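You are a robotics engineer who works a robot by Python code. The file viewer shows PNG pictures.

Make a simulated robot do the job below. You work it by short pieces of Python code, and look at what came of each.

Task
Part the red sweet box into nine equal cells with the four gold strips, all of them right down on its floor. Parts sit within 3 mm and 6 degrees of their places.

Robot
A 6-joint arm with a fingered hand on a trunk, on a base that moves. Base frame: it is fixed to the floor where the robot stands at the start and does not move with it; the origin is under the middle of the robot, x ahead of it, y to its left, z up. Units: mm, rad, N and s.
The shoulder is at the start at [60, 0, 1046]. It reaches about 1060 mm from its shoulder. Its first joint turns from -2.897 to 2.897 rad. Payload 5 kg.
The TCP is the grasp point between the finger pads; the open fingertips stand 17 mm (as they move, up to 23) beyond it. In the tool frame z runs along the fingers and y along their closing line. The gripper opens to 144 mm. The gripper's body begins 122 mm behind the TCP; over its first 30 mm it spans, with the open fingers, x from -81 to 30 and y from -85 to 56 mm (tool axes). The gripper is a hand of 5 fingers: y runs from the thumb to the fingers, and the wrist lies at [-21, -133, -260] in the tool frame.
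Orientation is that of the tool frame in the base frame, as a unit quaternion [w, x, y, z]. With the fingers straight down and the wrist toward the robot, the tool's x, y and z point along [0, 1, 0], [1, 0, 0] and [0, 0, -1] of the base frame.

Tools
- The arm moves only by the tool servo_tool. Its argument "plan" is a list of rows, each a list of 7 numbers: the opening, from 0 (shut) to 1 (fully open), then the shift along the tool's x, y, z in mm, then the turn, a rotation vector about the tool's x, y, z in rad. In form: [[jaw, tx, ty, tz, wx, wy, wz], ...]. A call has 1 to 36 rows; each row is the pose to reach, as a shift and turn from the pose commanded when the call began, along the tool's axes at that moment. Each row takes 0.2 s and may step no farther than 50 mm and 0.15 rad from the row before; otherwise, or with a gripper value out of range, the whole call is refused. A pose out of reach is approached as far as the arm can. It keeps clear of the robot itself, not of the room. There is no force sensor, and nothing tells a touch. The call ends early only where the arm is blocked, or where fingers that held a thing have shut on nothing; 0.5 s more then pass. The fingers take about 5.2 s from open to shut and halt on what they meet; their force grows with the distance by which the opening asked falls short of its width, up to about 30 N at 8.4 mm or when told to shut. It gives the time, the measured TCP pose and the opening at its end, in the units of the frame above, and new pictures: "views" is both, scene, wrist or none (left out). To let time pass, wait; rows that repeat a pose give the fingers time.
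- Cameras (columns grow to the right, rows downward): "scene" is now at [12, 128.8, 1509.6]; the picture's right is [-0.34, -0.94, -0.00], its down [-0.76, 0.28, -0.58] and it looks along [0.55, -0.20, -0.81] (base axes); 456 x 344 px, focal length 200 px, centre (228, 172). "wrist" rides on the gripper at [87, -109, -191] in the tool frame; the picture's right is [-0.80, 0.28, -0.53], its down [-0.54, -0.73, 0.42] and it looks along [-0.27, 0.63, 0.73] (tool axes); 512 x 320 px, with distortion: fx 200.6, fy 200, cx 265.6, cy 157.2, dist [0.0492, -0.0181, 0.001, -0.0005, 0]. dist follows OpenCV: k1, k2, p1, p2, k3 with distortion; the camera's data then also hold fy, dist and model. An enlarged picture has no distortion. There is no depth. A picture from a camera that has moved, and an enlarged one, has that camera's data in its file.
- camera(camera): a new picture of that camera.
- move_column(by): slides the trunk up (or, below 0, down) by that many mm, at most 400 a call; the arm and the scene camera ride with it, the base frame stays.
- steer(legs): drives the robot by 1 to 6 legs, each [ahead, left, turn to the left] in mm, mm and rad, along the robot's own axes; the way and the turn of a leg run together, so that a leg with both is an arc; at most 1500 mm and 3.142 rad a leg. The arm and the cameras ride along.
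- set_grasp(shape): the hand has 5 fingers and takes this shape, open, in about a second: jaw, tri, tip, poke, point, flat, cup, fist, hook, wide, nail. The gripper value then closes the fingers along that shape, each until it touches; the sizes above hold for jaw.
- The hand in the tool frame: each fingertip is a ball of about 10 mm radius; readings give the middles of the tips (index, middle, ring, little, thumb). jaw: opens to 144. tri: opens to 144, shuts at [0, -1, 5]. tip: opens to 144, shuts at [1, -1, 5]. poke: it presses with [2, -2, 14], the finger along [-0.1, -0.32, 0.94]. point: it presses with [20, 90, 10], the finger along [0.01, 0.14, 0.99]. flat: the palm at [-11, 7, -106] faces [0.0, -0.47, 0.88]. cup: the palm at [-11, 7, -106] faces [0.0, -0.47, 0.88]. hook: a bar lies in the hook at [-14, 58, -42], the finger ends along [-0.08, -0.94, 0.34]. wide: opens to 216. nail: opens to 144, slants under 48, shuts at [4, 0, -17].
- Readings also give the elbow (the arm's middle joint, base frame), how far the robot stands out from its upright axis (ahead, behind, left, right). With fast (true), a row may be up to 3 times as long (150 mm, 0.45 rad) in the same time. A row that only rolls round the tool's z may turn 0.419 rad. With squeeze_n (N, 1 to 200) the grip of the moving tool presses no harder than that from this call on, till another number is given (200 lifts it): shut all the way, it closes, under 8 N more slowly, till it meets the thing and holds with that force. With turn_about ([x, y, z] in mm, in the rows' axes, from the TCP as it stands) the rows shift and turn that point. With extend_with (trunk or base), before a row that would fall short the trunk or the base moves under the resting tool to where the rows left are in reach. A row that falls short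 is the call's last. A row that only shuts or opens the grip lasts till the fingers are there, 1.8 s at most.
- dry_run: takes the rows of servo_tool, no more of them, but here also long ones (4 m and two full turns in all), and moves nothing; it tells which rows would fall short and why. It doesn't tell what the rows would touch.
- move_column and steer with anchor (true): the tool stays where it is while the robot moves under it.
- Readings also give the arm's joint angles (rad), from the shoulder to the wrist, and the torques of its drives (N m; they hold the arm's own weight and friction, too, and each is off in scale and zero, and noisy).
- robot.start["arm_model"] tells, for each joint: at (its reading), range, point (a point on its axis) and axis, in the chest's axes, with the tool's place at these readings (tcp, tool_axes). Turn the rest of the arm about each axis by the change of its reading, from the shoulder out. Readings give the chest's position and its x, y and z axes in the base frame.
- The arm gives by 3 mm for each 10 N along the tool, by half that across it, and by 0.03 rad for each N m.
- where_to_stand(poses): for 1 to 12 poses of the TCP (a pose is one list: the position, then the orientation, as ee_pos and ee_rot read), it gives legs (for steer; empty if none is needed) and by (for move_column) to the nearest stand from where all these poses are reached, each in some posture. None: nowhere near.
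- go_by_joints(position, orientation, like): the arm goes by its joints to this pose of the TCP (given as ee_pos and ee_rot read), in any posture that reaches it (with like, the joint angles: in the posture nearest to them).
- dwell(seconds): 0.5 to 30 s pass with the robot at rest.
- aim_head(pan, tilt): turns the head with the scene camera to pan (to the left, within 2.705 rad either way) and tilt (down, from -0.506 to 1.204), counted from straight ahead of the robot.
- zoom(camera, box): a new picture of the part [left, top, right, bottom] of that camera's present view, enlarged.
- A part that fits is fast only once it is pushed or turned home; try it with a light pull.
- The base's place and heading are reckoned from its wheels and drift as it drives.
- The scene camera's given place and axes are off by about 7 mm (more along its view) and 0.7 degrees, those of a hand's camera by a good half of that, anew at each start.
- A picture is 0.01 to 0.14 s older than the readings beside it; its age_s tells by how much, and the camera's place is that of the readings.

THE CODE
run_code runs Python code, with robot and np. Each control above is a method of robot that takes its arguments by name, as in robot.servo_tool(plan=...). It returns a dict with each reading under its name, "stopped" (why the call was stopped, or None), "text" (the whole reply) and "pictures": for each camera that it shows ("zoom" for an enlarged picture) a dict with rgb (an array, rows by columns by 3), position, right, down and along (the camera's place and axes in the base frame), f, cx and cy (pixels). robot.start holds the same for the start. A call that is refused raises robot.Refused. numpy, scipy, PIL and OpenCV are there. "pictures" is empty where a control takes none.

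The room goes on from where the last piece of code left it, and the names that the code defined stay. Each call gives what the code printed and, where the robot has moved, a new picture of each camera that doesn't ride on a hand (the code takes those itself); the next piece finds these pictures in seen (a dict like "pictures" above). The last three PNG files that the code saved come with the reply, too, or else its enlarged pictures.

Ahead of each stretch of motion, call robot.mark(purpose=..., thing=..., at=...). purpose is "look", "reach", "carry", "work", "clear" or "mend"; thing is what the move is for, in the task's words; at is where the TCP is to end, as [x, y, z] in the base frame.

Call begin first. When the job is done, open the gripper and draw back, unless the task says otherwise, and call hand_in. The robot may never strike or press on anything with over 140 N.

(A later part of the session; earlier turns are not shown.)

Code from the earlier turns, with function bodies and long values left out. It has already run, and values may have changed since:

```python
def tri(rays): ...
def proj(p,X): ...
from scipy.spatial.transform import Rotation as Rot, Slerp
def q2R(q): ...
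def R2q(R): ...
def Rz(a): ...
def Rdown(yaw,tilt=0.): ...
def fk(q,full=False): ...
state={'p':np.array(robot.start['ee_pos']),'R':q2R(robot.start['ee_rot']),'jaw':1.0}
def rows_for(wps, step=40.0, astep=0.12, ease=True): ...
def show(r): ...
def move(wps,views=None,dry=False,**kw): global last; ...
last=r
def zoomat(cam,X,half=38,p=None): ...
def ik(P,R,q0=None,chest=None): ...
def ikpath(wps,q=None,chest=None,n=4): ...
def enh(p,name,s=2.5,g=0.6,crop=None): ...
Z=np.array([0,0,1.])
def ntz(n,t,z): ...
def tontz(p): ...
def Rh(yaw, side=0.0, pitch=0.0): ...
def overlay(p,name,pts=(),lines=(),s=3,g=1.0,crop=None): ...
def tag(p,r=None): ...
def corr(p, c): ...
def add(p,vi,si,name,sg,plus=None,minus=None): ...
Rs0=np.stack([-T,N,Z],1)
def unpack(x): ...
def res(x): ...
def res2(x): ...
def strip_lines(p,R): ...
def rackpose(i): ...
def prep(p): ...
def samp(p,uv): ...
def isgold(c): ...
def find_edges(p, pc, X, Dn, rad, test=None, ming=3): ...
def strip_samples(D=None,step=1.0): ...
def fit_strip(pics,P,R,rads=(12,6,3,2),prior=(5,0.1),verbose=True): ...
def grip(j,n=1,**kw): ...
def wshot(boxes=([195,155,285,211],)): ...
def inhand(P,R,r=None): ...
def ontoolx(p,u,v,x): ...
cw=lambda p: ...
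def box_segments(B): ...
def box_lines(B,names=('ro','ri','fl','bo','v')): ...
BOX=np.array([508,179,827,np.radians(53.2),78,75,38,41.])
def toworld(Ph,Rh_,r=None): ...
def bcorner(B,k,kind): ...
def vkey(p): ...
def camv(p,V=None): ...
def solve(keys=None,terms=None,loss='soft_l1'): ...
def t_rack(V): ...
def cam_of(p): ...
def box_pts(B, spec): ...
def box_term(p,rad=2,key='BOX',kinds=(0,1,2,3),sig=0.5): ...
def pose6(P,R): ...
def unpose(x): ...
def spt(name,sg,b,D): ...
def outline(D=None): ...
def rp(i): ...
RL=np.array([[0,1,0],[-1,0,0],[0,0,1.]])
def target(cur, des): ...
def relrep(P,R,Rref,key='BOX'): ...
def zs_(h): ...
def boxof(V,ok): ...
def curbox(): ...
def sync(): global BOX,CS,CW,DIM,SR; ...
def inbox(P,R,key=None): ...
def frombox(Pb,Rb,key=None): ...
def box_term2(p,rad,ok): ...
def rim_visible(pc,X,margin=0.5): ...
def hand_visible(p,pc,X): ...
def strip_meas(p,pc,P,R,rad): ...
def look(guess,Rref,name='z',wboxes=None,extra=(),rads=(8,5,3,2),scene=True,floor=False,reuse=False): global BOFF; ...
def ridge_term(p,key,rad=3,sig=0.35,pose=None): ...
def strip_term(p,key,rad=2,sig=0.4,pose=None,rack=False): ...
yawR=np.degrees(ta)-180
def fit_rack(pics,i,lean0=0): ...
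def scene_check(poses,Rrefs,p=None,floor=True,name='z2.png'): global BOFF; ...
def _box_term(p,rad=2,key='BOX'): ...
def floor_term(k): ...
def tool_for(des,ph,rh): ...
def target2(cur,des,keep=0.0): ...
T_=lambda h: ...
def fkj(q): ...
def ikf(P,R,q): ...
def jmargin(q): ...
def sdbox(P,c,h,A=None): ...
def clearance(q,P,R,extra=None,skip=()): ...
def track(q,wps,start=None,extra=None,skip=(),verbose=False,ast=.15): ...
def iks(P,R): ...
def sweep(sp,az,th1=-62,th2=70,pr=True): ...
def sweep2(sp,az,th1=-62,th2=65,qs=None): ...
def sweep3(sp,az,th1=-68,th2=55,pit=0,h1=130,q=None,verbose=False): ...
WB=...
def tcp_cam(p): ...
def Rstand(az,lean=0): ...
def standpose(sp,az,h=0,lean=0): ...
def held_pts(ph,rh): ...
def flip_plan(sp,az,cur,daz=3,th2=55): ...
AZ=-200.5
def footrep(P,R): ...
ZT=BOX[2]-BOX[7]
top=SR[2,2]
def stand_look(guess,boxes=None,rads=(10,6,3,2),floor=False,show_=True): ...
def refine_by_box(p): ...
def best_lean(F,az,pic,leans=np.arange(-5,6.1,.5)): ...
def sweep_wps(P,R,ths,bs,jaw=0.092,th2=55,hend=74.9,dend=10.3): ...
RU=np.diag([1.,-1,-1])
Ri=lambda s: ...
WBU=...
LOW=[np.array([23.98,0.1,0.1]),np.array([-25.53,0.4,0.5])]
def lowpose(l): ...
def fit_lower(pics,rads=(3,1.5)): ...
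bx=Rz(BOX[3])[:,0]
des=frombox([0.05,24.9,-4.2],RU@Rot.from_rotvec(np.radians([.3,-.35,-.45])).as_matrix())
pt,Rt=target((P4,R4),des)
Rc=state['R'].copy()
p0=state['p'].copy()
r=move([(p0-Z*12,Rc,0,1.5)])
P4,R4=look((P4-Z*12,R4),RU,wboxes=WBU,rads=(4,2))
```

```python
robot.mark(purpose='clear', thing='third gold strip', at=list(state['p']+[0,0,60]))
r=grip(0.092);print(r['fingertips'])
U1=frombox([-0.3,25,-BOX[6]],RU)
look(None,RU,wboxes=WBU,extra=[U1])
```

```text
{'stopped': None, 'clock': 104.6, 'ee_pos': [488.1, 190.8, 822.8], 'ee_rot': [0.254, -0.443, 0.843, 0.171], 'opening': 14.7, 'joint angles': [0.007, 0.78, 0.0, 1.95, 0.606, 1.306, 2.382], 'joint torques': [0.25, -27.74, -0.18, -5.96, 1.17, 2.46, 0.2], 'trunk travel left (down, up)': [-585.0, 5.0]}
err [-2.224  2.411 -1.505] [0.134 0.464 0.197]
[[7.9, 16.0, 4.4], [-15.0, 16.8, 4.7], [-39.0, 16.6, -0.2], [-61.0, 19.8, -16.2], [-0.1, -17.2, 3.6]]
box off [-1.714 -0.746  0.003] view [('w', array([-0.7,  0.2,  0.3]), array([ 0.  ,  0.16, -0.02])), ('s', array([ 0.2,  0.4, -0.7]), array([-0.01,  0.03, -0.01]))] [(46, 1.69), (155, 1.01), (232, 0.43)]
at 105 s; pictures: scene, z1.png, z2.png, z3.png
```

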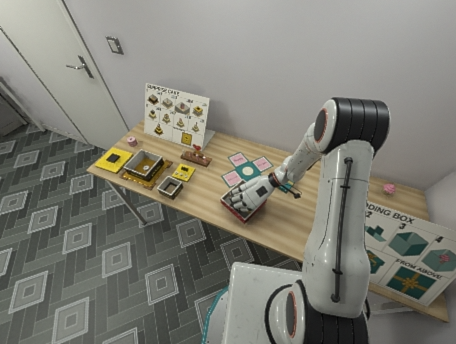

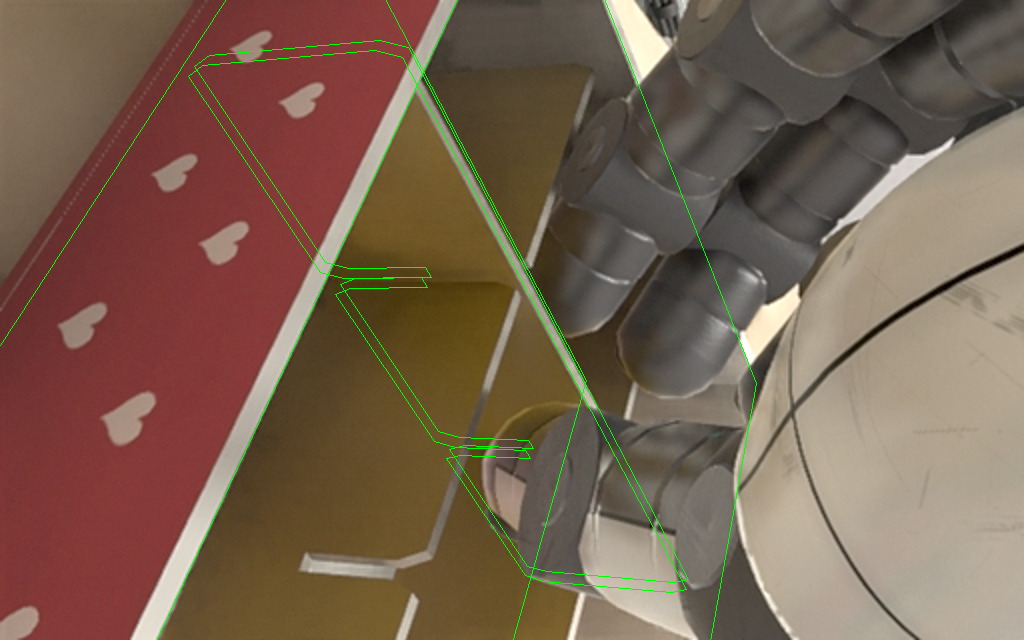

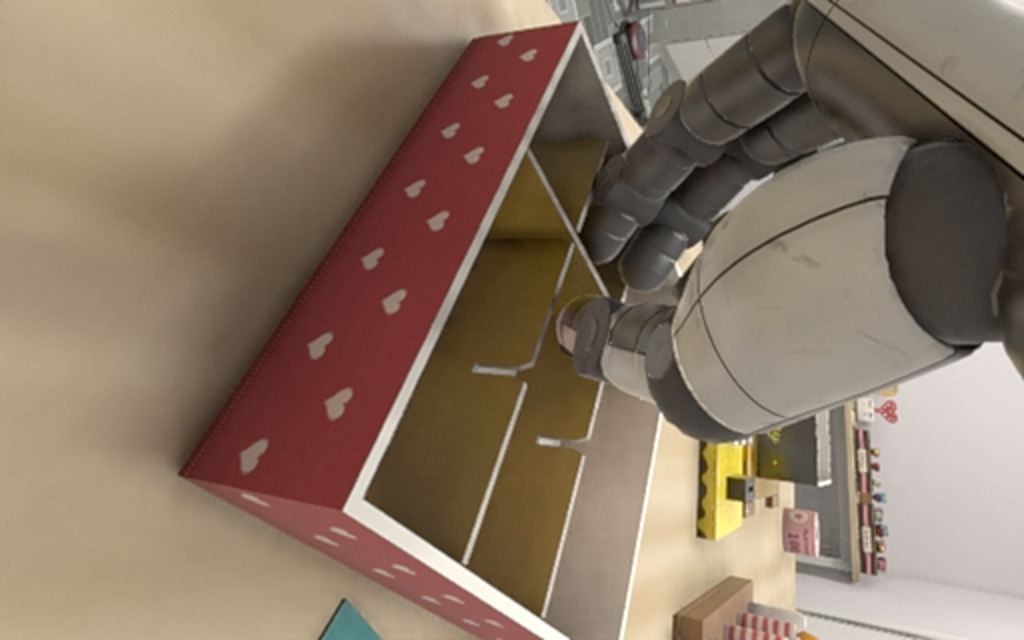

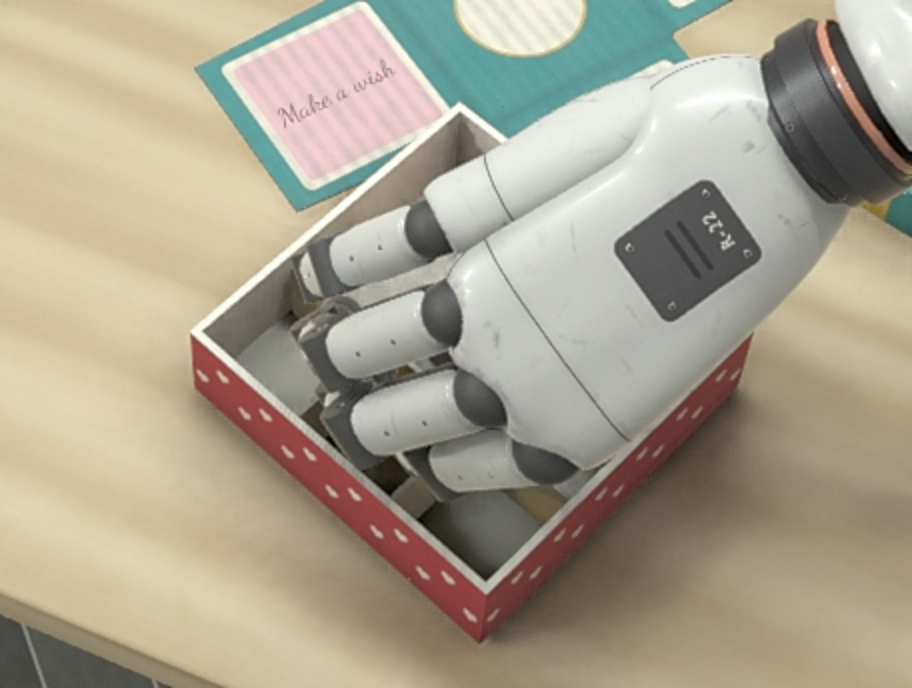

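```python
p0=state['p'].copy();Rc=state['R'].copy()
Rg=Rh(yawR+2,30,-4);tt=-128
wps=[(p0+[0,0,22],Rc,0.092,8),(p0+[0,0,55],Rc,0.092,18)]
wps2=[(ntz(530,150,915),Rh(-203,-10,-3),0.092),(ntz(592,-10,912),Rh(-195,16,-4),0.092),(ntz(588,-105,890),Rh(-193,28,-4),0.092,30),(ntz(583.5,tt,top+42),Rg,0.092,20)]
q,jm,cl=track(np.array(last['joint angles']),wps+wps2+[(ntz(583.5,tt,top-5),Rg)],skip=('box','rack'),verbose=True)
r=move(wps+wps2+[(ntz(583.5,tt,top-5),Rg,0.092)],dry=True)
if 'every row' in r['text'] and cl[0]>=6:
    r=move(wps)
    robot.mark(purpose='reach', thing='fourth gold strip', at=list(ntz(583,tt,top-5)))
    r=move(wps2,views='both');w=tag(r['pictures']['wrist'])
    wr=[tag(zoomat('wrist',ntz(583,-195,810),60,w))];P3,R3=fit_rack(wr,2,0)
    overlay(camv(wr[0]),'z1.png',[],strip_lines(P3,R3),g=.7,s=2)
    print(tontz(tcp_cam(w)[0]))
    S1,S2,U1=scene_check([lowpose(LOW[0]),lowpose(LOW[1]),U1],[RL,RL,RU])
```

```text
[424. 309. 846.] [0.01 0.72 0.   1.97 0.59 1.33 2.41] jm 0.6 dq 0.06 (44, 'table')
[424. 309. 879.] [0.01 0.64 0.   1.99 0.55 1.37 2.44] jm 0.56 dq 0.08 (77, 'table')
[530. 150. 915.] [ 0.12  0.79  0.    1.47 -0.28  1.87  2.66] jm 0.34 dq 0.18 (76, 'board')
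[592. -10. 912.] [ 0.17  1.    0.    1.13 -0.92  2.18  2.59] jm 0.34 dq 0.13 (61, 'board')
[ 588. -105.  890.] [ 0.23  1.04  0.    1.19 -1.08  2.07  2.71] jm 0.29 dq 0.05 (55, 'board')
[ 584. -128.  866.] [ 0.25  1.08  0.    1.2  -1.09  2.01  2.76] jm 0.24 dq 0.06 (44, 'rib')
[ 584. -128.  819.] [ 0.25  1.17  0.    1.15 -1.06  1.95  2.81] jm 0.19 dq 0.05 (8, 'table')
23 every row is in reach
fingertips at the last pose, as now bent (base frame): [[512.0, -280.0, 819.0], [515.0, -260.0, 808.0], [520.0, -237.0, 800.0], [523.0, -210.0, 804.0], [547.0, -280.0, 814.0]]
{'stopped': None, 'clock': 106.0, 'ee_pos': [488.6, 188.4, 879.0], 'ee_rot': [0.255, -0.443, 0.843, 0.169], 'opening': 15.0, 'joint angles': [0.009, 0.641, 0.0, 1.997, 0.548, 1.368, 2.443], 'joint torques': [-0.18, -25.77, -0.35, -7.44, 1.38, 2.48, 0.21], 'trunk travel left (down, up)': [-585.0, 5.0]}
err [-1.724  0.011 -0.305] [-0.008  0.266  0.119]
{'stopped': None, 'clock': 110.1, 'ee_pos': [531.7, -273.9, 866.1], 'ee_rot': [-0.225, -0.609, 0.749, -0.131], 'opening': 15.0, 'joint angles': [0.248, 1.08, 0.0, 1.196, -1.094, 2.012, 2.758], 'joint torques': [-0.06, -35.45, -0.23, -9.91, -1.22, 1.14, -0.08], 'trunk travel left (down, up)': [-585.0, 5.0]}
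err [ 1.541  1.396 -0.171] [0.215 0.427 0.096]
[(6, 3.26), (138, 0.72)]
[ 584.622 -182.121  823.96 ] [ 0.06   0.309 -0.515]
[ 584.933 -126.921  865.133]
box [-1.361 -0.428  0.003] [ 0.259  0.085 -0.522 -0.     0.    -0.   ]
0 [24.628 -0.06  -5.979] [0.019 0.004 0.126] 240 0.21
1 [-25.106  -0.554  -5.98 ] [-0.167  0.003  0.27 ] 212 0.23
2 [  3.989  24.783 -41.89 ] [-0.196  0.006 -0.153] 236 0.25
at 110 s; pictures: scene, z1.png, z2.png
```

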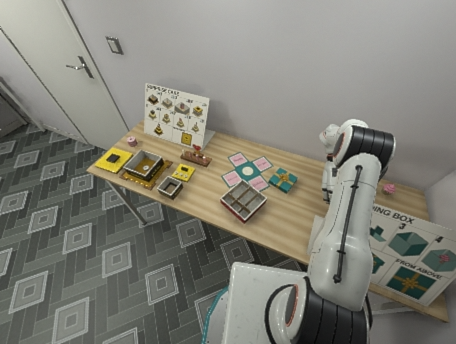

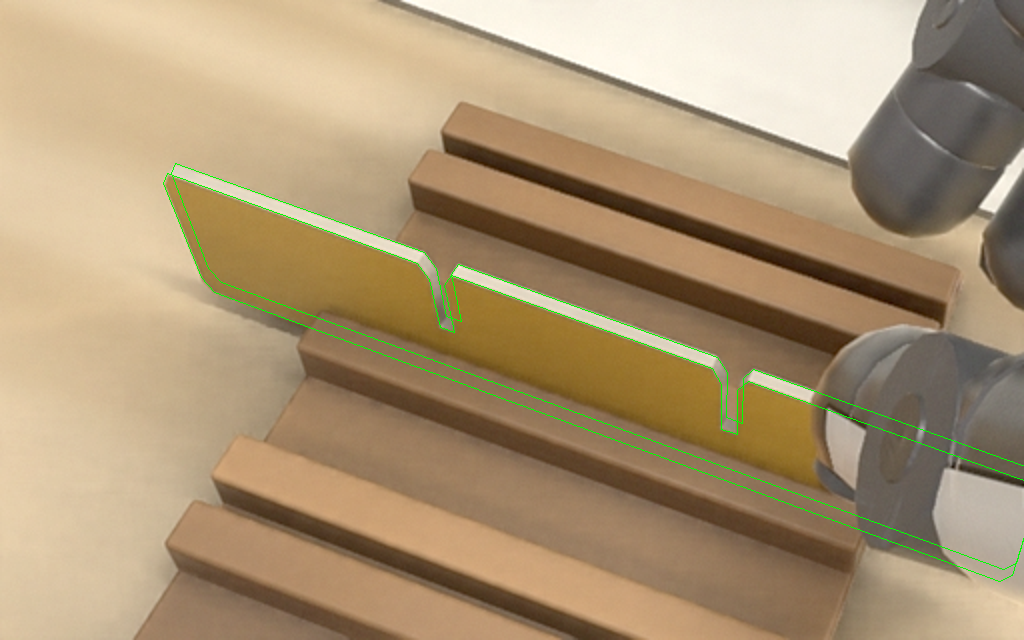

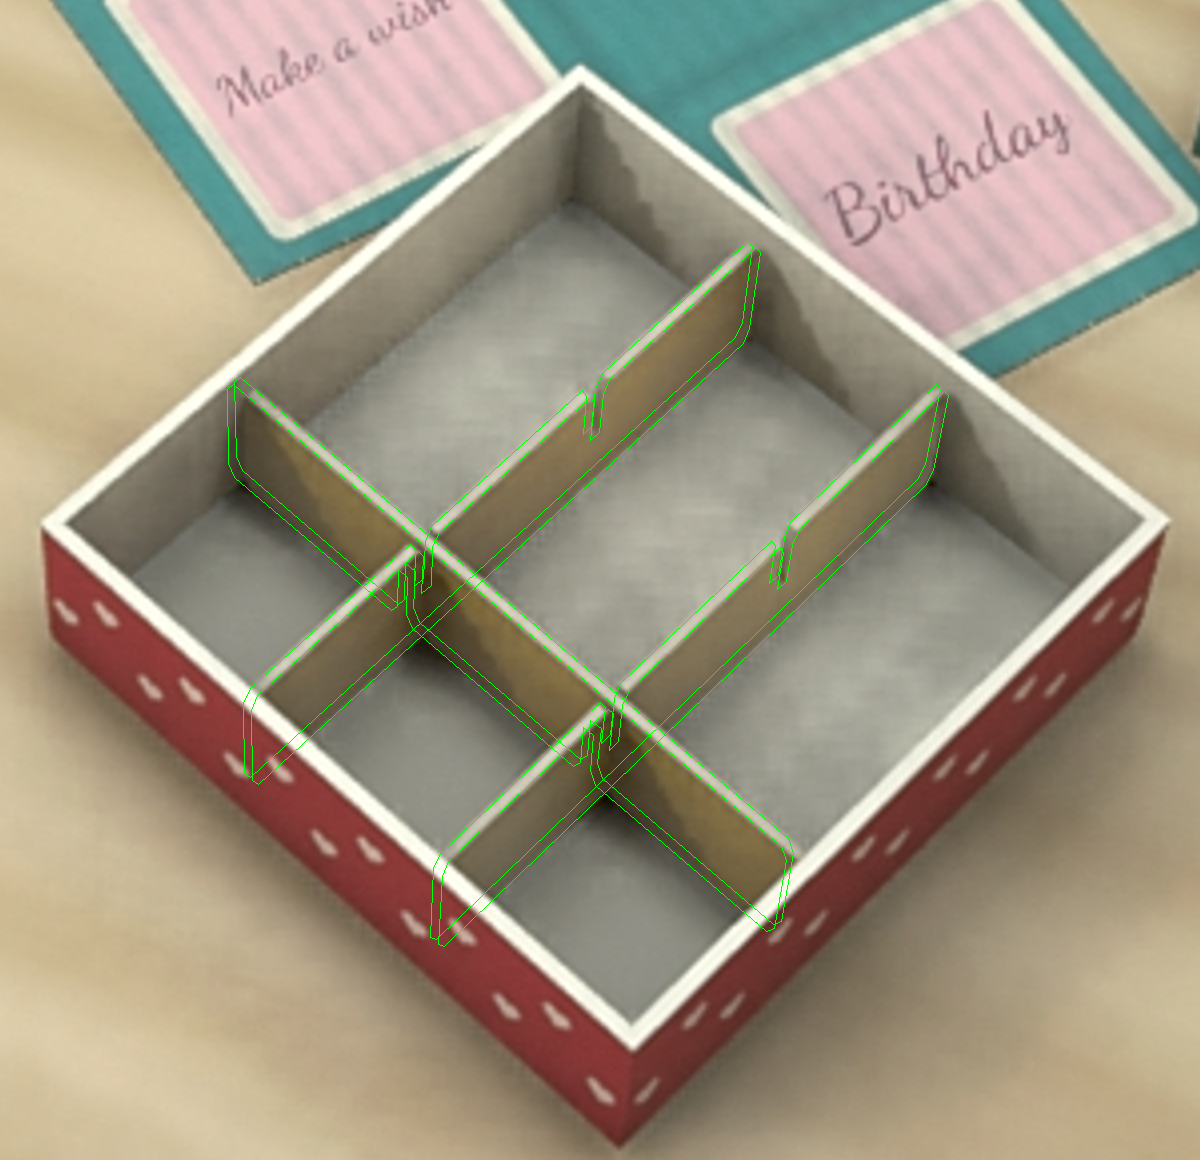

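```python
LOW=[np.array([24.63,-0.1,0.13]),np.array([-25.1,-0.5,0.27])]
g=ntz(583.5,tt,top-5.3)
r=move([(g+Z*22,Rg,0.092,12),(g,Rg,0.092,6),(g,Rg,0),(g,Rg,0)],squeeze_n=8);print(r['fingertips'])
wr=[tag(zoomat('wrist',ntz(585,-180,812),70))];P3,R3=fit_rack(wr,2,-2)
overlay(camv(wr[0]),'z1.png',[],strip_lines(P3,R3),g=.7,s=2)
ph,rh=inhand(P3,R3)
if r['fingertips'][0][1]-r['fingertips'][4][1]<23 and not r['stopped']:
    robot.mark(purpose='carry', thing='fourth gold strip, to stand it on end and turn it over', at=list(ntz(593,12,ZT+130)))
    r=move([(g+ntz(0.7,0,18),Rg,0,6),(g+ntz(3,8,62),Rg,0,20)],squeeze_n=6);print(r['fingertips'])
    wh=wshot(WB);P3,R3=fit_strip(wh,*toworld(ph,rh),rads=(16,12,8,5,3,2))
    Pt,Rt=tcp_cam(wh[0]);ph,rh=Rt.T@(P3-Pt),Rt.T@R3;print(ph,tontz(P3),np.degrees(Rot.from_matrix(Rs0.T@R3).as_rotvec()))
    print(((Pt+np.array(last['fingertips'])@Rt.T-P3)@R3).round(1))
    overlay(camv(wh[0]),'z2.png',[],strip_lines(P3,R3),g=.7,s=2)
```

```text
{'stopped': None, 'clock': 113.3, 'ee_pos': [530.2, -276.0, 817.1], 'ee_rot': [-0.225, -0.609, 0.749, -0.131], 'opening': 0.8, 'joint angles': [0.248, 1.176, 0.0, 1.147, -1.061, 1.951, 2.808], 'joint torques': [-0.02, -36.28, -0.36, -9.45, -1.16, 1.1, -0.02], 'trunk travel left (down, up)': [-585.0, 5.0]}
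err [ 0.041 -0.704 -1.871] [0.215 0.427 0.096]
[[9.0, 9.0, 5.3], [-15.5, 8.4, 5.6], [-39.4, 3.0, 0.9], [-60.3, 5.5, -16.9], [0.5, -10.7, 3.5]]
[(6, 0.41), (145, 0.72)]
[ 582.346 -181.779  824.268] [-2.043  0.062 -0.821]
{'stopped': None, 'clock': 115.2, 'ee_pos': [535.0, -267.6, 881.4], 'ee_rot': [-0.223, -0.609, 0.75, -0.131], 'opening': 0.0, 'joint angles': [0.236, 1.056, 0.0, 1.197, -1.105, 2.047, 2.737], 'joint torques': [-0.27, -35.7, -0.36, -10.12, -1.24, 1.08, -0.07], 'trunk travel left (down, up)': [-585.0, 5.0]}
err [-0.135  0.751  0.429] [0.369 0.229 0.058]
[[8.4, 8.9, 6.0], [-14.8, 6.8, 5.2], [-39.1, 2.8, 0.5], [-60.3, 5.5, -16.9], [0.5, -10.7, 3.5]]
n [159] med 0.05 shift [ 2.54   2.857 -2.165] rot [4.236 1.848 0.941]
[50.16   1.789 24.825] [ 587.487 -175.015  886.109] [2.358 2.095 0.044]
[[ -45.1   -9.2   -5.1]
 [ -65.3   -9.2  -16.9]
 [ -88.5   -7.   -26.1]
 [-115.6  -10.1  -22.2]
 [ -53.8    9.7   -9.5]]
at 115 s; pictures: scene, z1.png, z2.png
```

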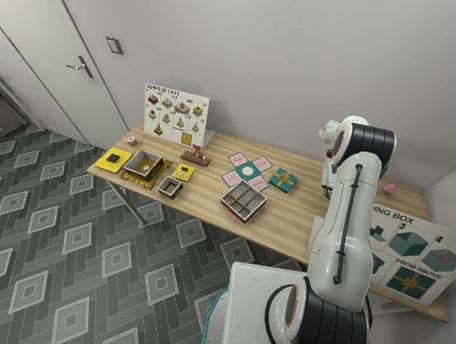

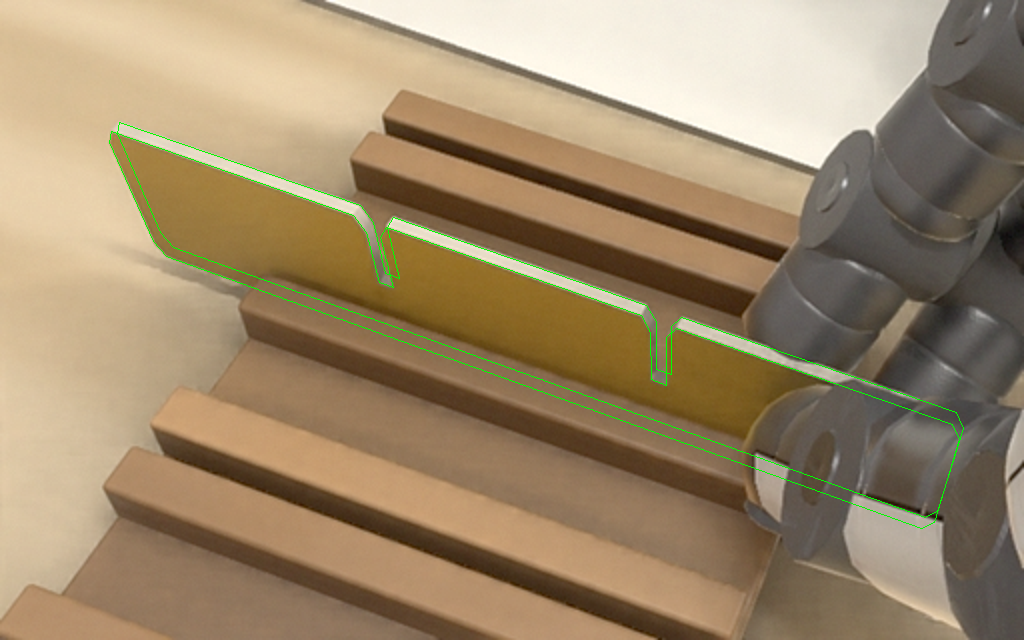

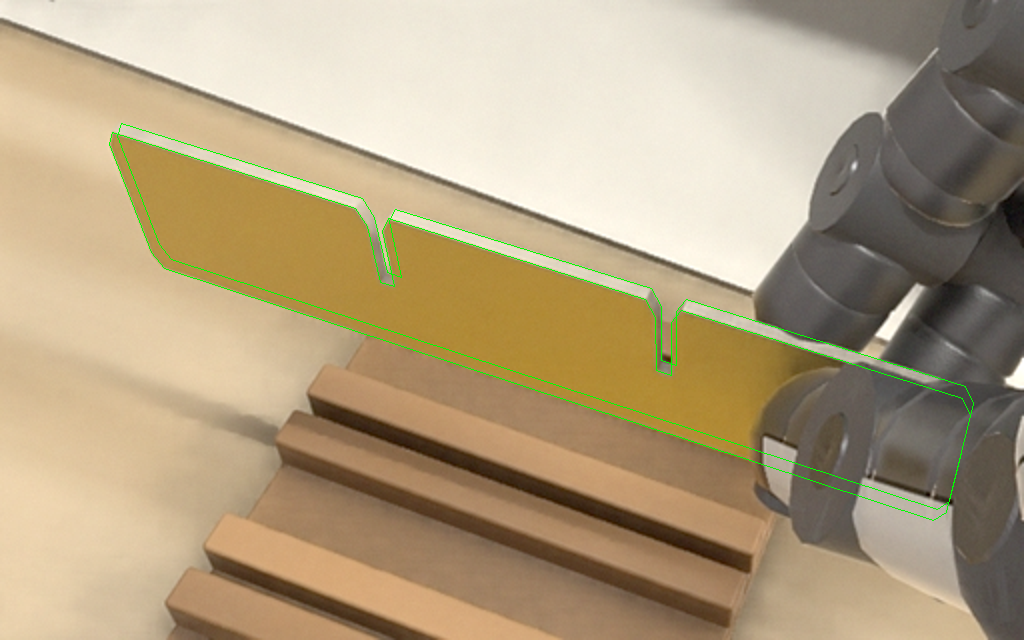

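```python
def sweep_wps(P,R,ths,bs,jaw=0.092,th2=55,hend=74.3,dend=11.3,d0=5):
    f,a=footrep(P,R);az=AZ-a[0];F=ntz(f[0],f[1],ZT-1);Ru=Rstand(az);out=[]
    for th,b in zip(ths,bs):
        h=np.interp(th,[-62,-30,0,th2],[-6,-11,-15,-36+dend]);H=np.interp(th,[-62,-30,45,th2],[130,126,hend+3,hend])
        pit=np.interp(th,[-60,0,35,th2],[-1,-1.5,-2,-2])
        out.append((F+Ru[:,1]*b+Ru[:,2]*(h+18)+Z*H,Rh(az+np.interp(th,[-60,-30,th2],[d0,3,3.5]),th,pit),jaw))
    return out
THS=[-45,-30,-15,0,15,30,45,55]
for sp in ((593,25),(590,30),(585,35),(588,45)):
  for az in (-206,-204,-202):
    AZ=az;des=standpose(sp,az,4,1.2);pt,Rt=target((P3,R3),des)
    q,e=ikf(pt,Rt,[.5,1.2,0,.9,-.6,2.6,1.2]);q2,jm,cl=track(q,sweep_wps(*des,THS,[0]*8),skip=('table',))
    print(sp,az,round(jmargin(q),2),round(jm,2),cl)
```

```text
(593, 25) -206 0.41 -1 (18, 'lid')
(593, 25) -204 0.35 -0.19 (19, 'lid')
(593, 25) -202 0.29 0.03 (20, 'lid')
(590, 30) -206 0.43 -1 (16, 'lid')
(590, 30) -204 0.38 -0.13 (18, 'lid')
(590, 30) -202 0.32 0.05 (19, 'lid')
(585, 35) -206 0.47 -1 (17, 'lid')
(585, 35) -204 0.42 -0.05 (18, 'lid')
(585, 35) -202 0.36 0.09 (20, 'lid')
(588, 45) -206 0.48 -1 (10, 'lid')
(588, 45) -204 0.43 -1 (11, 'lid')
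(588, 45) -202 0.38 -0.05 (13, 'lid')
at 115 s; pictures: none, as the robot has not moved
```

```python
def sweep_wps(P,R,ths,bs,jaw=0.092,th2=55,hend=74.3,dend=11.3,d0=5):
    f,a=footrep(P,R);az=AZ-a[0];F=ntz(f[0],f[1],ZT-1);Ru=Rstand(az);out=[]
    for th,b in zip(ths,bs):
        h=np.interp(th,[-62,-30,0,th2],[-6,-11,-15,-36+dend]);H=np.interp(th,[-62,-30,45,th2],[130,126,hend+3,hend])
        pit=np.interp(th,[-60,0,35,th2],[-1,-1.5,-1.5,-1])
        out.append((F+Ru[:,1]*b+Ru[:,2]*(h+18)+Z*H,Rh(az+np.interp(th,[-60,-30,th2],[d0,1,2]),th,pit),jaw))
    return out
SP=(592,22)
for az in (-200.5,-199,-197.5):
    AZ=az;des=standpose(SP,az,4,1.2);pt,Rt=target((P3,R3),des)
    q,e=ikf(pt,Rt,[.5,1.2,0,.9,-.6,2.6,1.2]);q2,jm,cl=track(q,sweep_wps(*des,THS,[0]*8,d0=-3),skip=('table',))
    print(az,round(jmargin(q),2),round(jm,2),cl,np.degrees(np.arctan2(Rt[1,1],Rt[0,1]))-360,np.degrees(np.arcsin(Rt[2,1])))
AZ=-198.5;des=standpose(SP,AZ,5,1.2);pt,Rt=target((P3,R3),des)
Rc=state['R'];rv=Rot.from_matrix(Rc.T@Rt).as_rotvec();Ri=lambda s:Rc@Rot.from_rotvec(rv*s).as_matrix()
wps=[(ntz(590,-60,925),Ri(.17),0),(ntz(592,0,945),Ri(.5),0),(pt+ntz(0,4,14),Ri(.9),0),(pt,Rt,0,5)]
q,jm,cl=track(np.array(last['joint angles']),wps,extra=held_pts(ph,rh),verbose=True,skip=('table',))
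if jm>.08 and cl[0]>8:
    r=move(wps);print(r['fingertips'])
    P3,R3=stand_look(des,rads=(14,10,6,3,2))
```

```text
-200.5 0.24 0.11 (22, 'lid') -194.07341598840375 -0.5685243728913283
-199 0.19 0.1 (23, 'lid') -192.57341598840378 -0.5685243728913266
-197.5 0.13 0.09 (24, 'lid') -191.07341598840378 -0.5685243728913283
[590. -60. 925.] [ 0.24  0.94  0.    1.2  -0.95  2.12  2.52] jm 0.37 dq 0.11 (25, 'rack')
[592.   0. 945.] [ 0.34  0.9   0.    1.18 -0.67  2.21  2.13] jm 0.57 dq 0.1 (13, 'rack')
[593.  15. 931.] [ 0.52  1.09  0.    1.04 -0.57  2.52  1.48] jm 0.34 dq 0.15 (32, 'rack')
[593.  11. 917.] [ 0.56  1.2   0.    0.95 -0.64  2.69  1.24] jm 0.17 dq 0.13 (58, 'board')
{'stopped': None, 'clock': 119.0, 'ee_pos': [576.1, -142.9, 916.9], 'ee_rot': [0.376, -0.552, 0.681, 0.301], 'opening': 1.9, 'joint angles': [0.557, 1.194, 0.0, 0.96, -0.639, 2.683, 1.25], 'joint torques': [0.29, -37.74, -0.33, -10.15, 1.33, 2.02, 0.24], 'trunk travel left (down, up)': [-585.0, 5.0]}
err [0.753 0.535 0.14 ] [-0.276  0.339 -0.036]
[[8.5, 8.2, 4.0], [-14.8, 6.8, 5.2], [-39.1, 2.8, 0.5], [-60.3, 5.5, -16.9], [0.3, -12.1, 3.3]]
n [171] med 0.05 shift [0.593 1.721 0.016] rot [-0.238 -2.683  1.03 ]
wrist [594.751  18.322   3.597] [-0.266 -2.68  -0.17 ]
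both [594.701  18.408   3.527] [-0.259 -2.726 -0.139] 171 160
tips in strip frame (a,b,h) [[-46.0, -9.0, -4.5], [-65.7, -9.2, -17.1], [-89.2, -6.5, -25.4], [-116.2, -9.1, -20.4], [-53.8, 10.7, -10.0], [-55.5, -1.0, -6.0]]
at 119 s; pictures: scene, z1.png, z2.png
```

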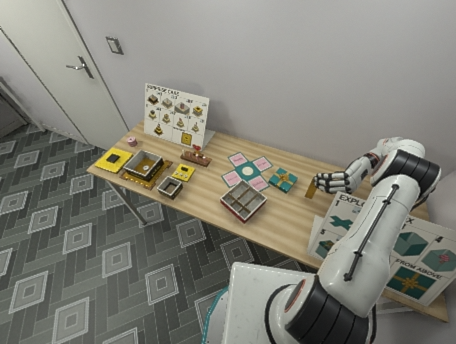

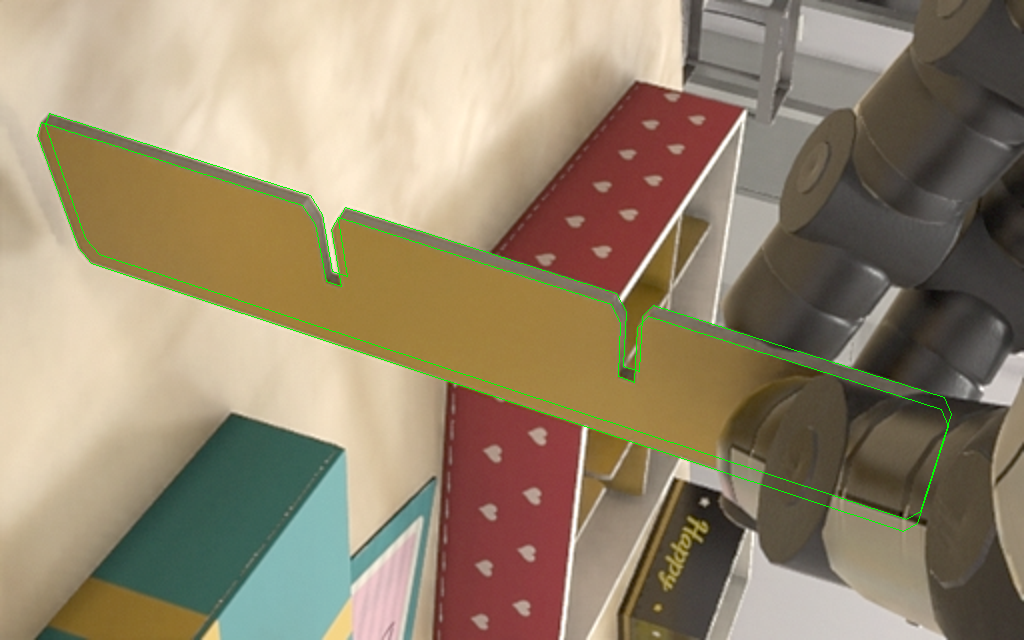

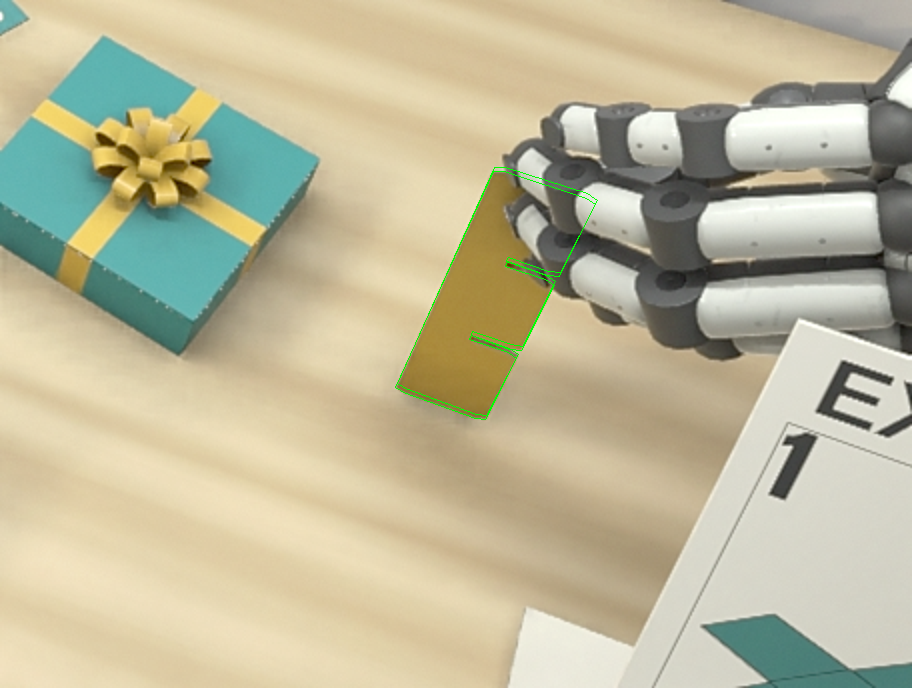

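```python
des=standpose((591.5,25),AZ-2.5,-1.6,1.1);pt,Rt=target((P3,R3),des)
q,e=ikf(pt,Rt,last['joint angles']);print(q,jmargin(q))
if jmargin(q)>.03:
    r=move([(pt+Z*2,Rt,0,1.2),(pt,Rt,0,1)])
    P3,R3=stand_look(des);f,a=footrep(P3,R3)
    if f[2]<-0.5 and abs(a[1])<1.5 and abs(a[2])<2.5:
        robot.mark(purpose='work', thing='fourth gold strip: grip it anew from its plain edge', at=list(ntz(593,32,ZT+75)))
        r=grip(0.092);print(r['fingertips'])
        w=tag(robot.camera(camera='wrist')['pictures']['wrist']);z=tag(zoomat('wrist',ntz(*SP,860),80,w))
        P3,R3=stand_look(best_lean([f[0],f[1],-2],AZ-a[0],z))
```

```text
[ 0.583  1.214  0.     0.974 -0.587  2.679  1.242] 0.18346470518983038
{'stopped': None, 'clock': 120.6, 'ee_pos': [573.9, -142.4, 911.5], 'ee_rot': [0.399, -0.524, 0.685, 0.312], 'opening': 1.9, 'joint angles': [0.581, 1.213, 0.0, 0.977, -0.592, 2.684, 1.243], 'joint torques': [0.08, -37.58, -0.3, -9.71, 1.4, 2.13, 0.22], 'trunk travel left (down, up)': [-585.0, 5.0]}
err [0.443 0.213 0.362] [0.235 0.396 0.011]
n [179] med 0.08 shift [ 0.653 -1.488  1.409] rot [-0.027  0.065 -0.407]
wrist [589.339  23.893  -2.191] [ 2.474  0.099 -1.506]
both [589.377  23.814  -2.133] [ 2.474  0.144 -1.539] 179 165
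tips in strip frame (a,b,h) [[-46.4, -9.5, -6.1], [-65.6, -9.4, -17.3], [-89.1, -6.7, -25.6], [-116.1, -9.3, -20.6], [-53.7, 10.6, -10.3], [-55.4, -1.2, -6.3]]
{'stopped': None, 'clock': 121.9, 'ee_pos': [573.7, -142.3, 911.6], 'ee_rot': [0.399, -0.524, 0.685, 0.312], 'opening': 11.6, 'joint angles': [0.581, 1.211, 0.0, 0.979, -0.588, 2.683, 1.244], 'joint torques': [0.12, -36.98, -0.26, -9.96, 1.26, 2.25, 0.19], 'trunk travel left (down, up)': [-585.0, 5.0]}
err [0.243 0.313 0.462] [0.235 0.396 0.011]
[[8.6, 15.3, 5.4], [-14.9, 15.8, 5.8], [-40.0, 17.5, -0.6], [-60.3, 20.1, -17.1], [-0.5, -17.7, 4.1]]
lean (158, np.float64(3.5))
n [184] med 0.08 shift [ 0.313 -0.571  0.431] rot [-1.169 -0.109 -0.348]
wrist [587.918  23.381  -2.259] [ 1.301  0.01  -3.849]
both [587.803  23.646  -2.419] [ 1.358 -0.075 -3.79 ] 186 158
tips in strip frame (a,b,h) [[-44.7, -19.9, -5.2], [-64.9, -22.6, -16.9], [-89.7, -26.3, -23.5], [-115.4, -29.9, -18.8], [-55.1, 12.1, -11.4], [-55.7, -5.2, -6.0]]
at 122 s; pictures: scene, z1.png, z2.png
```

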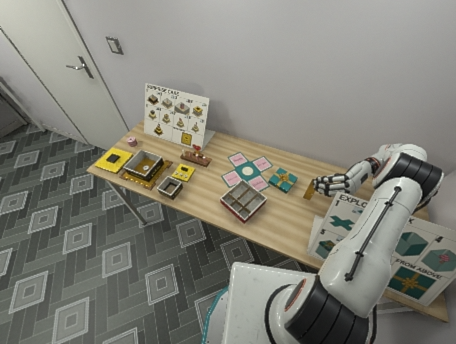

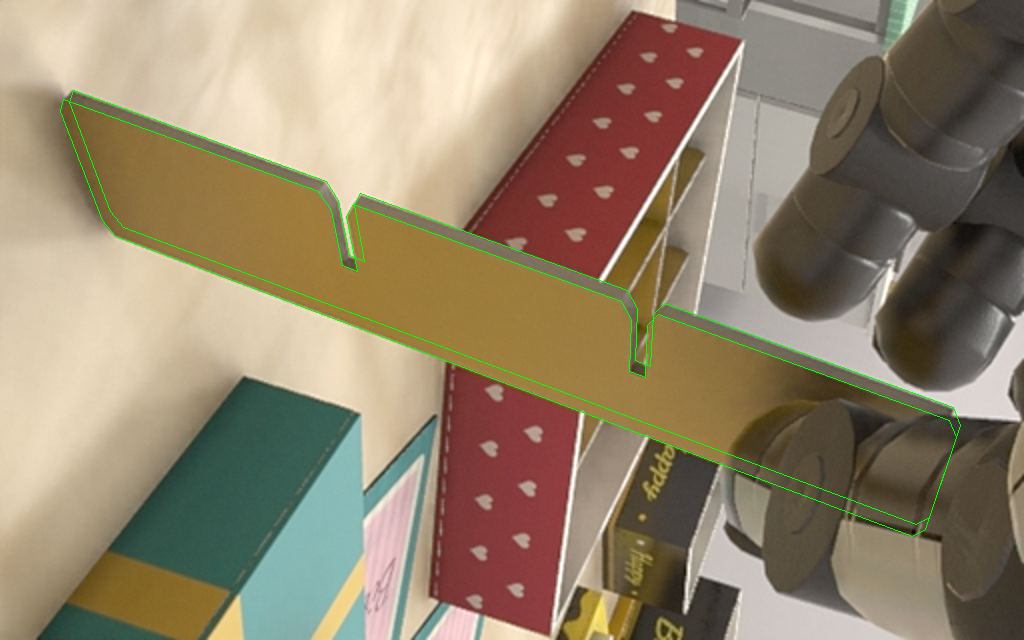

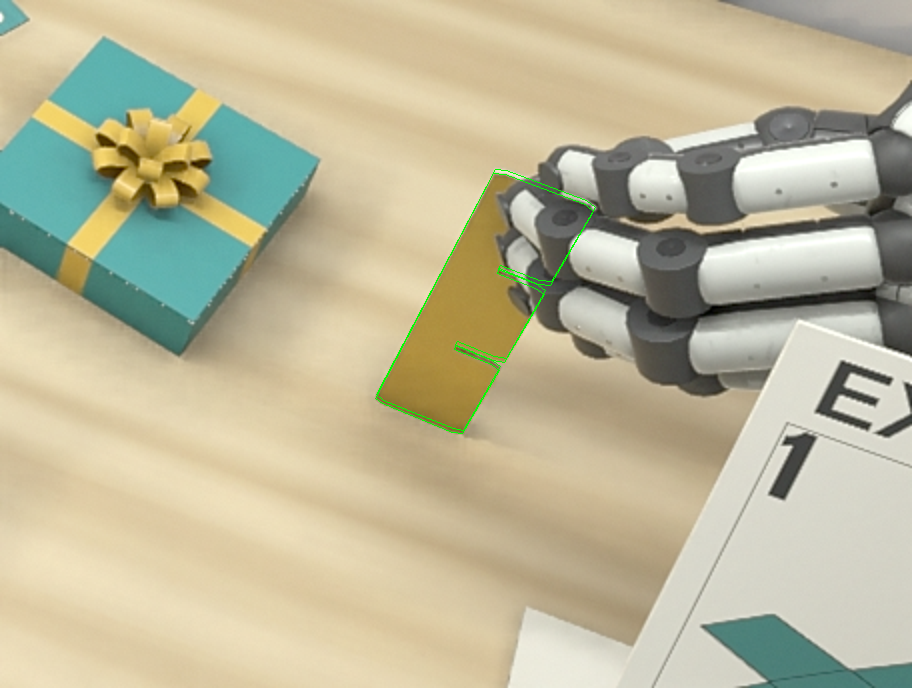

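```python
f,a=footrep(P3,R3)
sw=sweep_wps(P3,R3,THS,[2,1.5,1.2,1,0.6,0.2,0,0],d0=4.5)
Pt,_=tcp_cam(stand_look.pics[0]);off0=state['p']-Pt
fin=ntz(f[0]-0.8,f[1]+10.6,856.5);off1=fin-sw[-1][0];print(tontz(off0),tontz(off1))
sw=[(p+off0+(off1-off0)*(k+1)/8,R_,j) for k,(p,R_,j) in enumerate(sw)]
q,jm,cl=track(np.array(last['joint angles']),sw,verbose=True)
r=move(sw,dry=True,astep=.07)
if 'every row' in r['text'] and jm>.04:
    r=move(sw,astep=.07)
    w=tag(robot.camera(camera='wrist')['pictures']['wrist']);z=tag(zoomat('wrist',ntz(*SP,860),90,w))
    P3,R3=stand_look(best_lean([f[0]-1,f[1]+4.4,-2.7],AZ-a[0],z,np.arange(-8,8.1,.5)))
```

```text
[ 0.609 -0.364  0.799] [-1.359  3.923  0.446]
[589.  14. 910.] [ 0.52  1.06  0.    1.13 -0.42  2.33  1.7 ] jm 0.38 dq 0.25 (51, 'board')
[589.  17. 908.] [ 0.44  0.97  0.    1.22 -0.4   2.13  2.03] jm 0.64 dq 0.17 (44, 'board')
[588.  20. 899.] [ 0.34  0.94  0.    1.24 -0.48  2.03  2.31] jm 0.69 dq 0.14 (47, 'board')
[588.  22. 889.] [ 0.23  0.96  0.    1.22 -0.61  2.    2.55] jm 0.45 dq 0.13 (59, 'board')
[588.  26. 879.] [ 0.13  1.02  0.    1.16 -0.77  2.05  2.75] jm 0.25 dq 0.11 (70, 'lid')
[587.  29. 869.] [ 0.04  1.14  0.    1.06 -0.98  2.17  2.88] jm 0.12 dq 0.11 (47, 'lid')
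[587.  32. 860.] [-0.04  1.3   0.    0.9  -1.25  2.4   2.91] jm 0.09 dq 0.15 (32, 'lid')
[587.  34. 856.] [-0.07  1.43  0.    0.75 -1.53  2.65  2.8 ] jm 0.12 dq 0.16 (22, 'lid')
31 every row is in reach
fingertips at the last pose, as now bent (base frame): [[557.0, -123.0, 860.0], [560.0, -110.0, 840.0], [566.0, -92.0, 824.0], [571.0, -66.0, 817.0], [592.0, -127.0, 853.0]]
{'stopped': None, 'clock': 129.1, 'ee_pos': [576.7, -117.3, 855.6], 'ee_rot': [-0.377, -0.528, 0.714, -0.265], 'opening': 12.5, 'joint angles': [-0.077, 1.417, 0.0, 0.766, -1.511, 2.628, 2.82], 'joint torques': [0.26, -38.5, -0.3, -9.7, -0.94, 0.15, -0.11], 'trunk travel left (down, up)': [-585.0, 5.0]}
err [ 0.978  2.24  -0.9  ] [0.187 0.074 0.235]
lean (129, np.float64(3.0))
n [133] med 0.06 shift [-1.396  1.588 -0.814] rot [ 0.128 -0.071  0.451]
wrist [589.138  28.574  -1.441] [ 1.484 -0.044 -2.549]
both [589.128  28.564  -1.514] [ 1.463 -0.02  -2.526] 133 2
tips in strip frame (a,b,h) [[-4.4, -23.0, -16.9], [15.8, -21.5, -29.7], [32.7, -23.6, -49.3], [39.9, -27.1, -74.4], [2.7, 12.5, -22.8], [-0.1, -5.9, -26.5]]
at 129 s; pictures: scene, z1.png, z2.png
```

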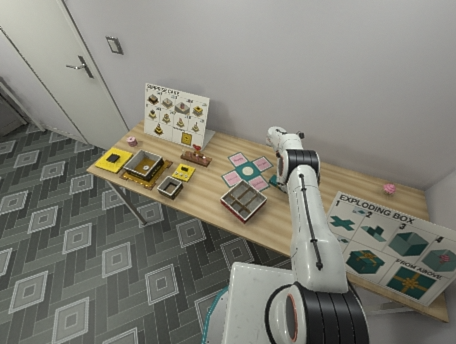

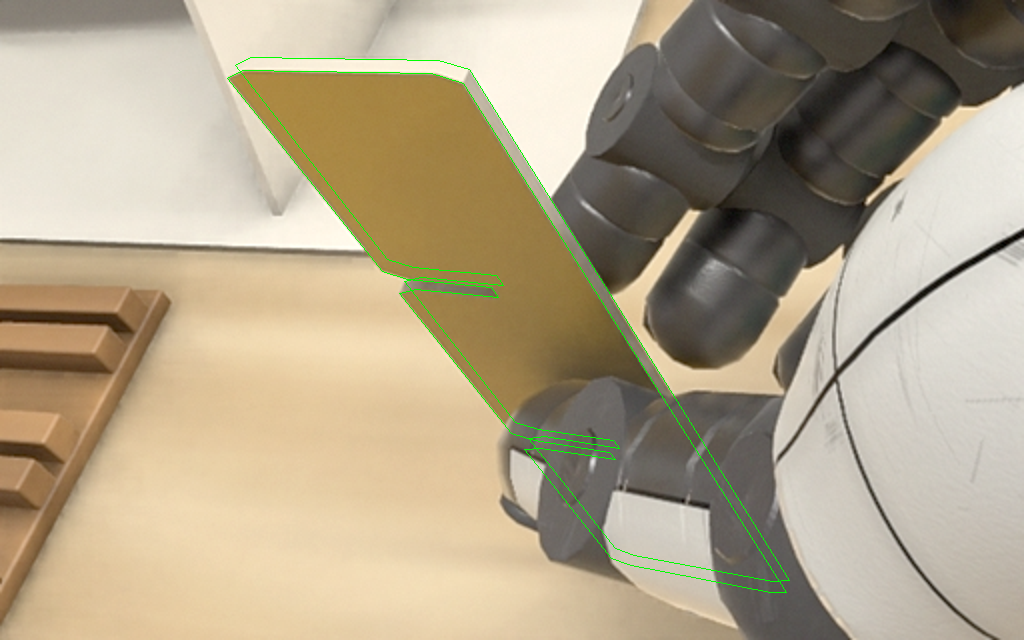

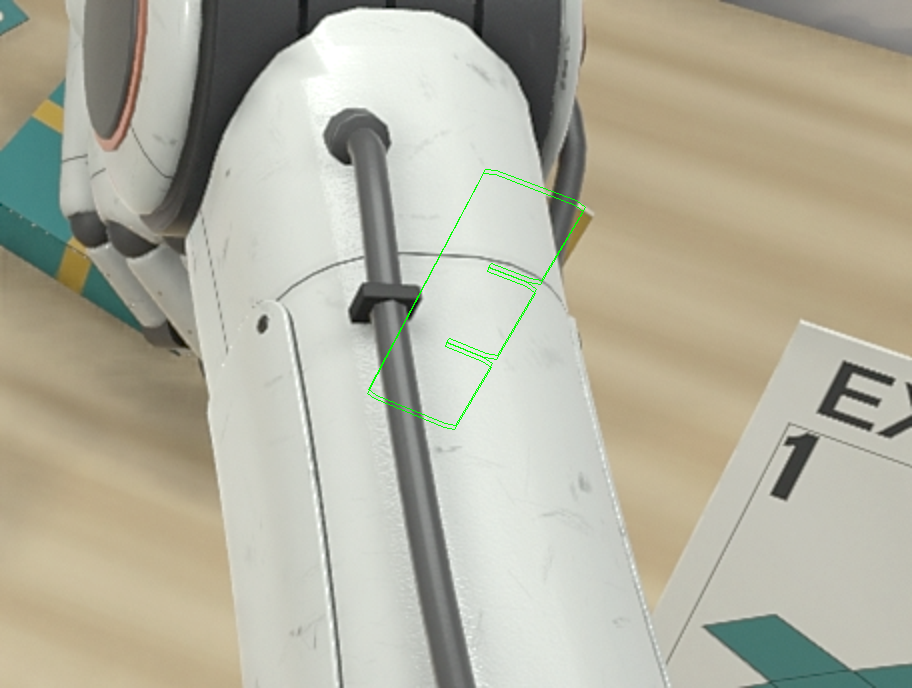

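```python
r=grip(0,2,squeeze_n=8);print(r['fingertips'])
g=state['p'].copy();Rc=state['R'].copy()
w=tag(robot.camera(camera='wrist')['pictures']['wrist']);z=tag(zoomat('wrist',ntz(*SP,860),90,w))
P3,R3=stand_look(best_lean([589,28.6,-1.5],AZ+1,z,np.arange(-6,4.1,.5)),rads=(14,10,6,3,2))
Pt,Rt=tcp_cam(stand_look.pics[0]);ph,rh=Rt.T@(P3-Pt),Rt.T@R3
des=frombox([0.3,-25.4,13],RU);pt,Rt=tool_for(des,ph,rh);dev=np.degrees(Rot.from_matrix(Rh(-216.7,-35).T@Rt).as_rotvec());print(pt,dev)
wps=[(g+[0,0,12],Rc,0,6),(g+ntz(-5,15,48),Rh(-195,38,-2),0,20),(ntz(548,155,918),Rh(-200,-5,-3),0),(pt+ntz(10,-25,20),Rz(.05)@Rt,0,35),(pt,Rt,0,12)]
q,jm,cl=track(np.array(last['joint angles']),wps,extra=held_pts(ph,rh),verbose=True)
track(q,[(pt-Z*42,Rt)],skip=('box',),verbose=True)
if jm>.04 and cl[0]>=9 and abs(dev).max()<8 and not r['stopped']:
    robot.mark(purpose='carry', thing='fourth gold strip', at=list(pt-[0,0,42]))
    r=move(wps,squeeze_n=6);print(r['fingertips'])
    P3,R3=look(des,RU,wboxes=WBU,rads=(14,10,6,3,2));fit_lower(look.pics)
```

```text
{'stopped': None, 'clock': 130.5, 'ee_pos': [576.8, -117.2, 855.7], 'ee_rot': [-0.377, -0.528, 0.714, -0.265], 'opening': 0.0, 'joint angles': [-0.077, 1.417, 0.0, 0.766, -1.511, 2.628, 2.82], 'joint torques': [0.04, -38.16, -0.34, -9.8, -1.02, 0.18, -0.12], 'trunk travel left (down, up)': [-585.0, 5.0]}
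err [ 1.078  2.34  -0.8  ] [0.187 0.074 0.235]
[[9.5, 10.5, 6.1], [-16.4, 10.3, 4.8], [-39.1, 5.2, 1.2], [-61.1, 7.9, -17.5], [0.1, -8.6, 3.6]]
lean (131, np.float64(-4.0))
n [142] med 0.1 shift [ 0.32   1.642 -0.412] rot [-1.182  0.936  0.692]
wrist [591.216  30.135  -1.363] [-2.214  0.936  4.684]
both [591.459  30.332  -1.205] [-2.106  0.963  4.71 ] 140 2
tips in strip frame (a,b,h) [[-5.4, -8.4, -16.1], [15.2, -10.0, -31.8], [32.4, -6.3, -47.4], [39.7, -9.1, -75.3], [2.9, 10.1, -23.0], [0.1, 1.8, -26.3]]
[530.421 158.653 865.57 ] [-4.421  0.712 -4.216]
[587.  34. 868.] [-0.07  1.4   0.    0.78 -1.54  2.66  2.8 ] jm 0.2 dq 0.03 (12, 'table')
[582.  49. 904.] [-0.04  1.12  0.    1.05 -1.16  2.33  2.86] jm 0.13 dq 0.16 (21, 'table')
[548. 155. 918.] [ 0.07  0.85  0.    1.34 -0.4   1.97  2.67] jm 0.14 dq 0.14 (29, 'lid')
[481. 266. 886.] [0.09 0.72 0.   1.79 0.31 1.52 2.42] jm 0.34 dq 0.18 (32, 'box')
[471. 291. 866.] [0.04 0.73 0.   1.83 0.42 1.42 2.46] jm 0.54 dq 0.12 (13, 'box')
[471. 291. 824.] [0.04 0.83 0.   1.8  0.46 1.37 2.43] jm 0.56 dq 0.05 (21, 'table')
{'stopped': None, 'clock': 135.0, 'ee_pos': [529.6, 159.2, 865.4], 'ee_rot': [0.248, -0.469, 0.833, 0.158], 'opening': 0.0, 'joint angles': [0.044, 0.735, 0.0, 1.829, 0.422, 1.428, 2.463], 'joint torques': [0.42, -29.32, -0.3, -7.69, 1.44, 2.44, 0.13], 'trunk travel left (down, up)': [-585.0, 5.0]}
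err [-0.821  0.547 -0.17 ] [0.095 0.543 0.022]
[[9.7, 10.6, 5.1], [-16.6, 9.3, 5.4], [-39.1, 5.2, 1.2], [-61.1, 7.9, -17.5], [0.1, -8.6, 3.6]]
box off [-0.011 -0.407  0.004] view [('w', array([-1. , -0.2,  0.6]), array([ 0.03,  0.02, -0.  ])), ('s', array([ 0.1, -0.3, -0.2]), array([ 0.04,  0.04, -0.03]))] [(69, 0.31), (226, 0.56), (231, 0.79)]
n [115] med 0.13 shift [ 0.887 -0.623  0.967] rot [ 0.732 -1.042 -0.755]
wrist only [  0.353 -23.705  12.033] [ 0.733 -1.042 -0.724]
all [  0.15  -23.953  12.247] [ 0.824 -1.006 -0.719] sd [0.03 0.05 0.04] [0.07 0.08 0.1 ] [(114, 0.7), (84, 0.68), (105, 1.22)]
in hand [14.431  0.281 22.677] [   6.155 -144.831   -3.108]
lower [24.554  0.111 -6.03 ] [0.235 0.015 0.072] [100, 108, 88]
lower [-25.151  -0.203  -6.029] [0.045 0.032 0.257] [95, 130, 134]
at 135 s; pictures: scene, z1.png, z2.png, z3.png
```

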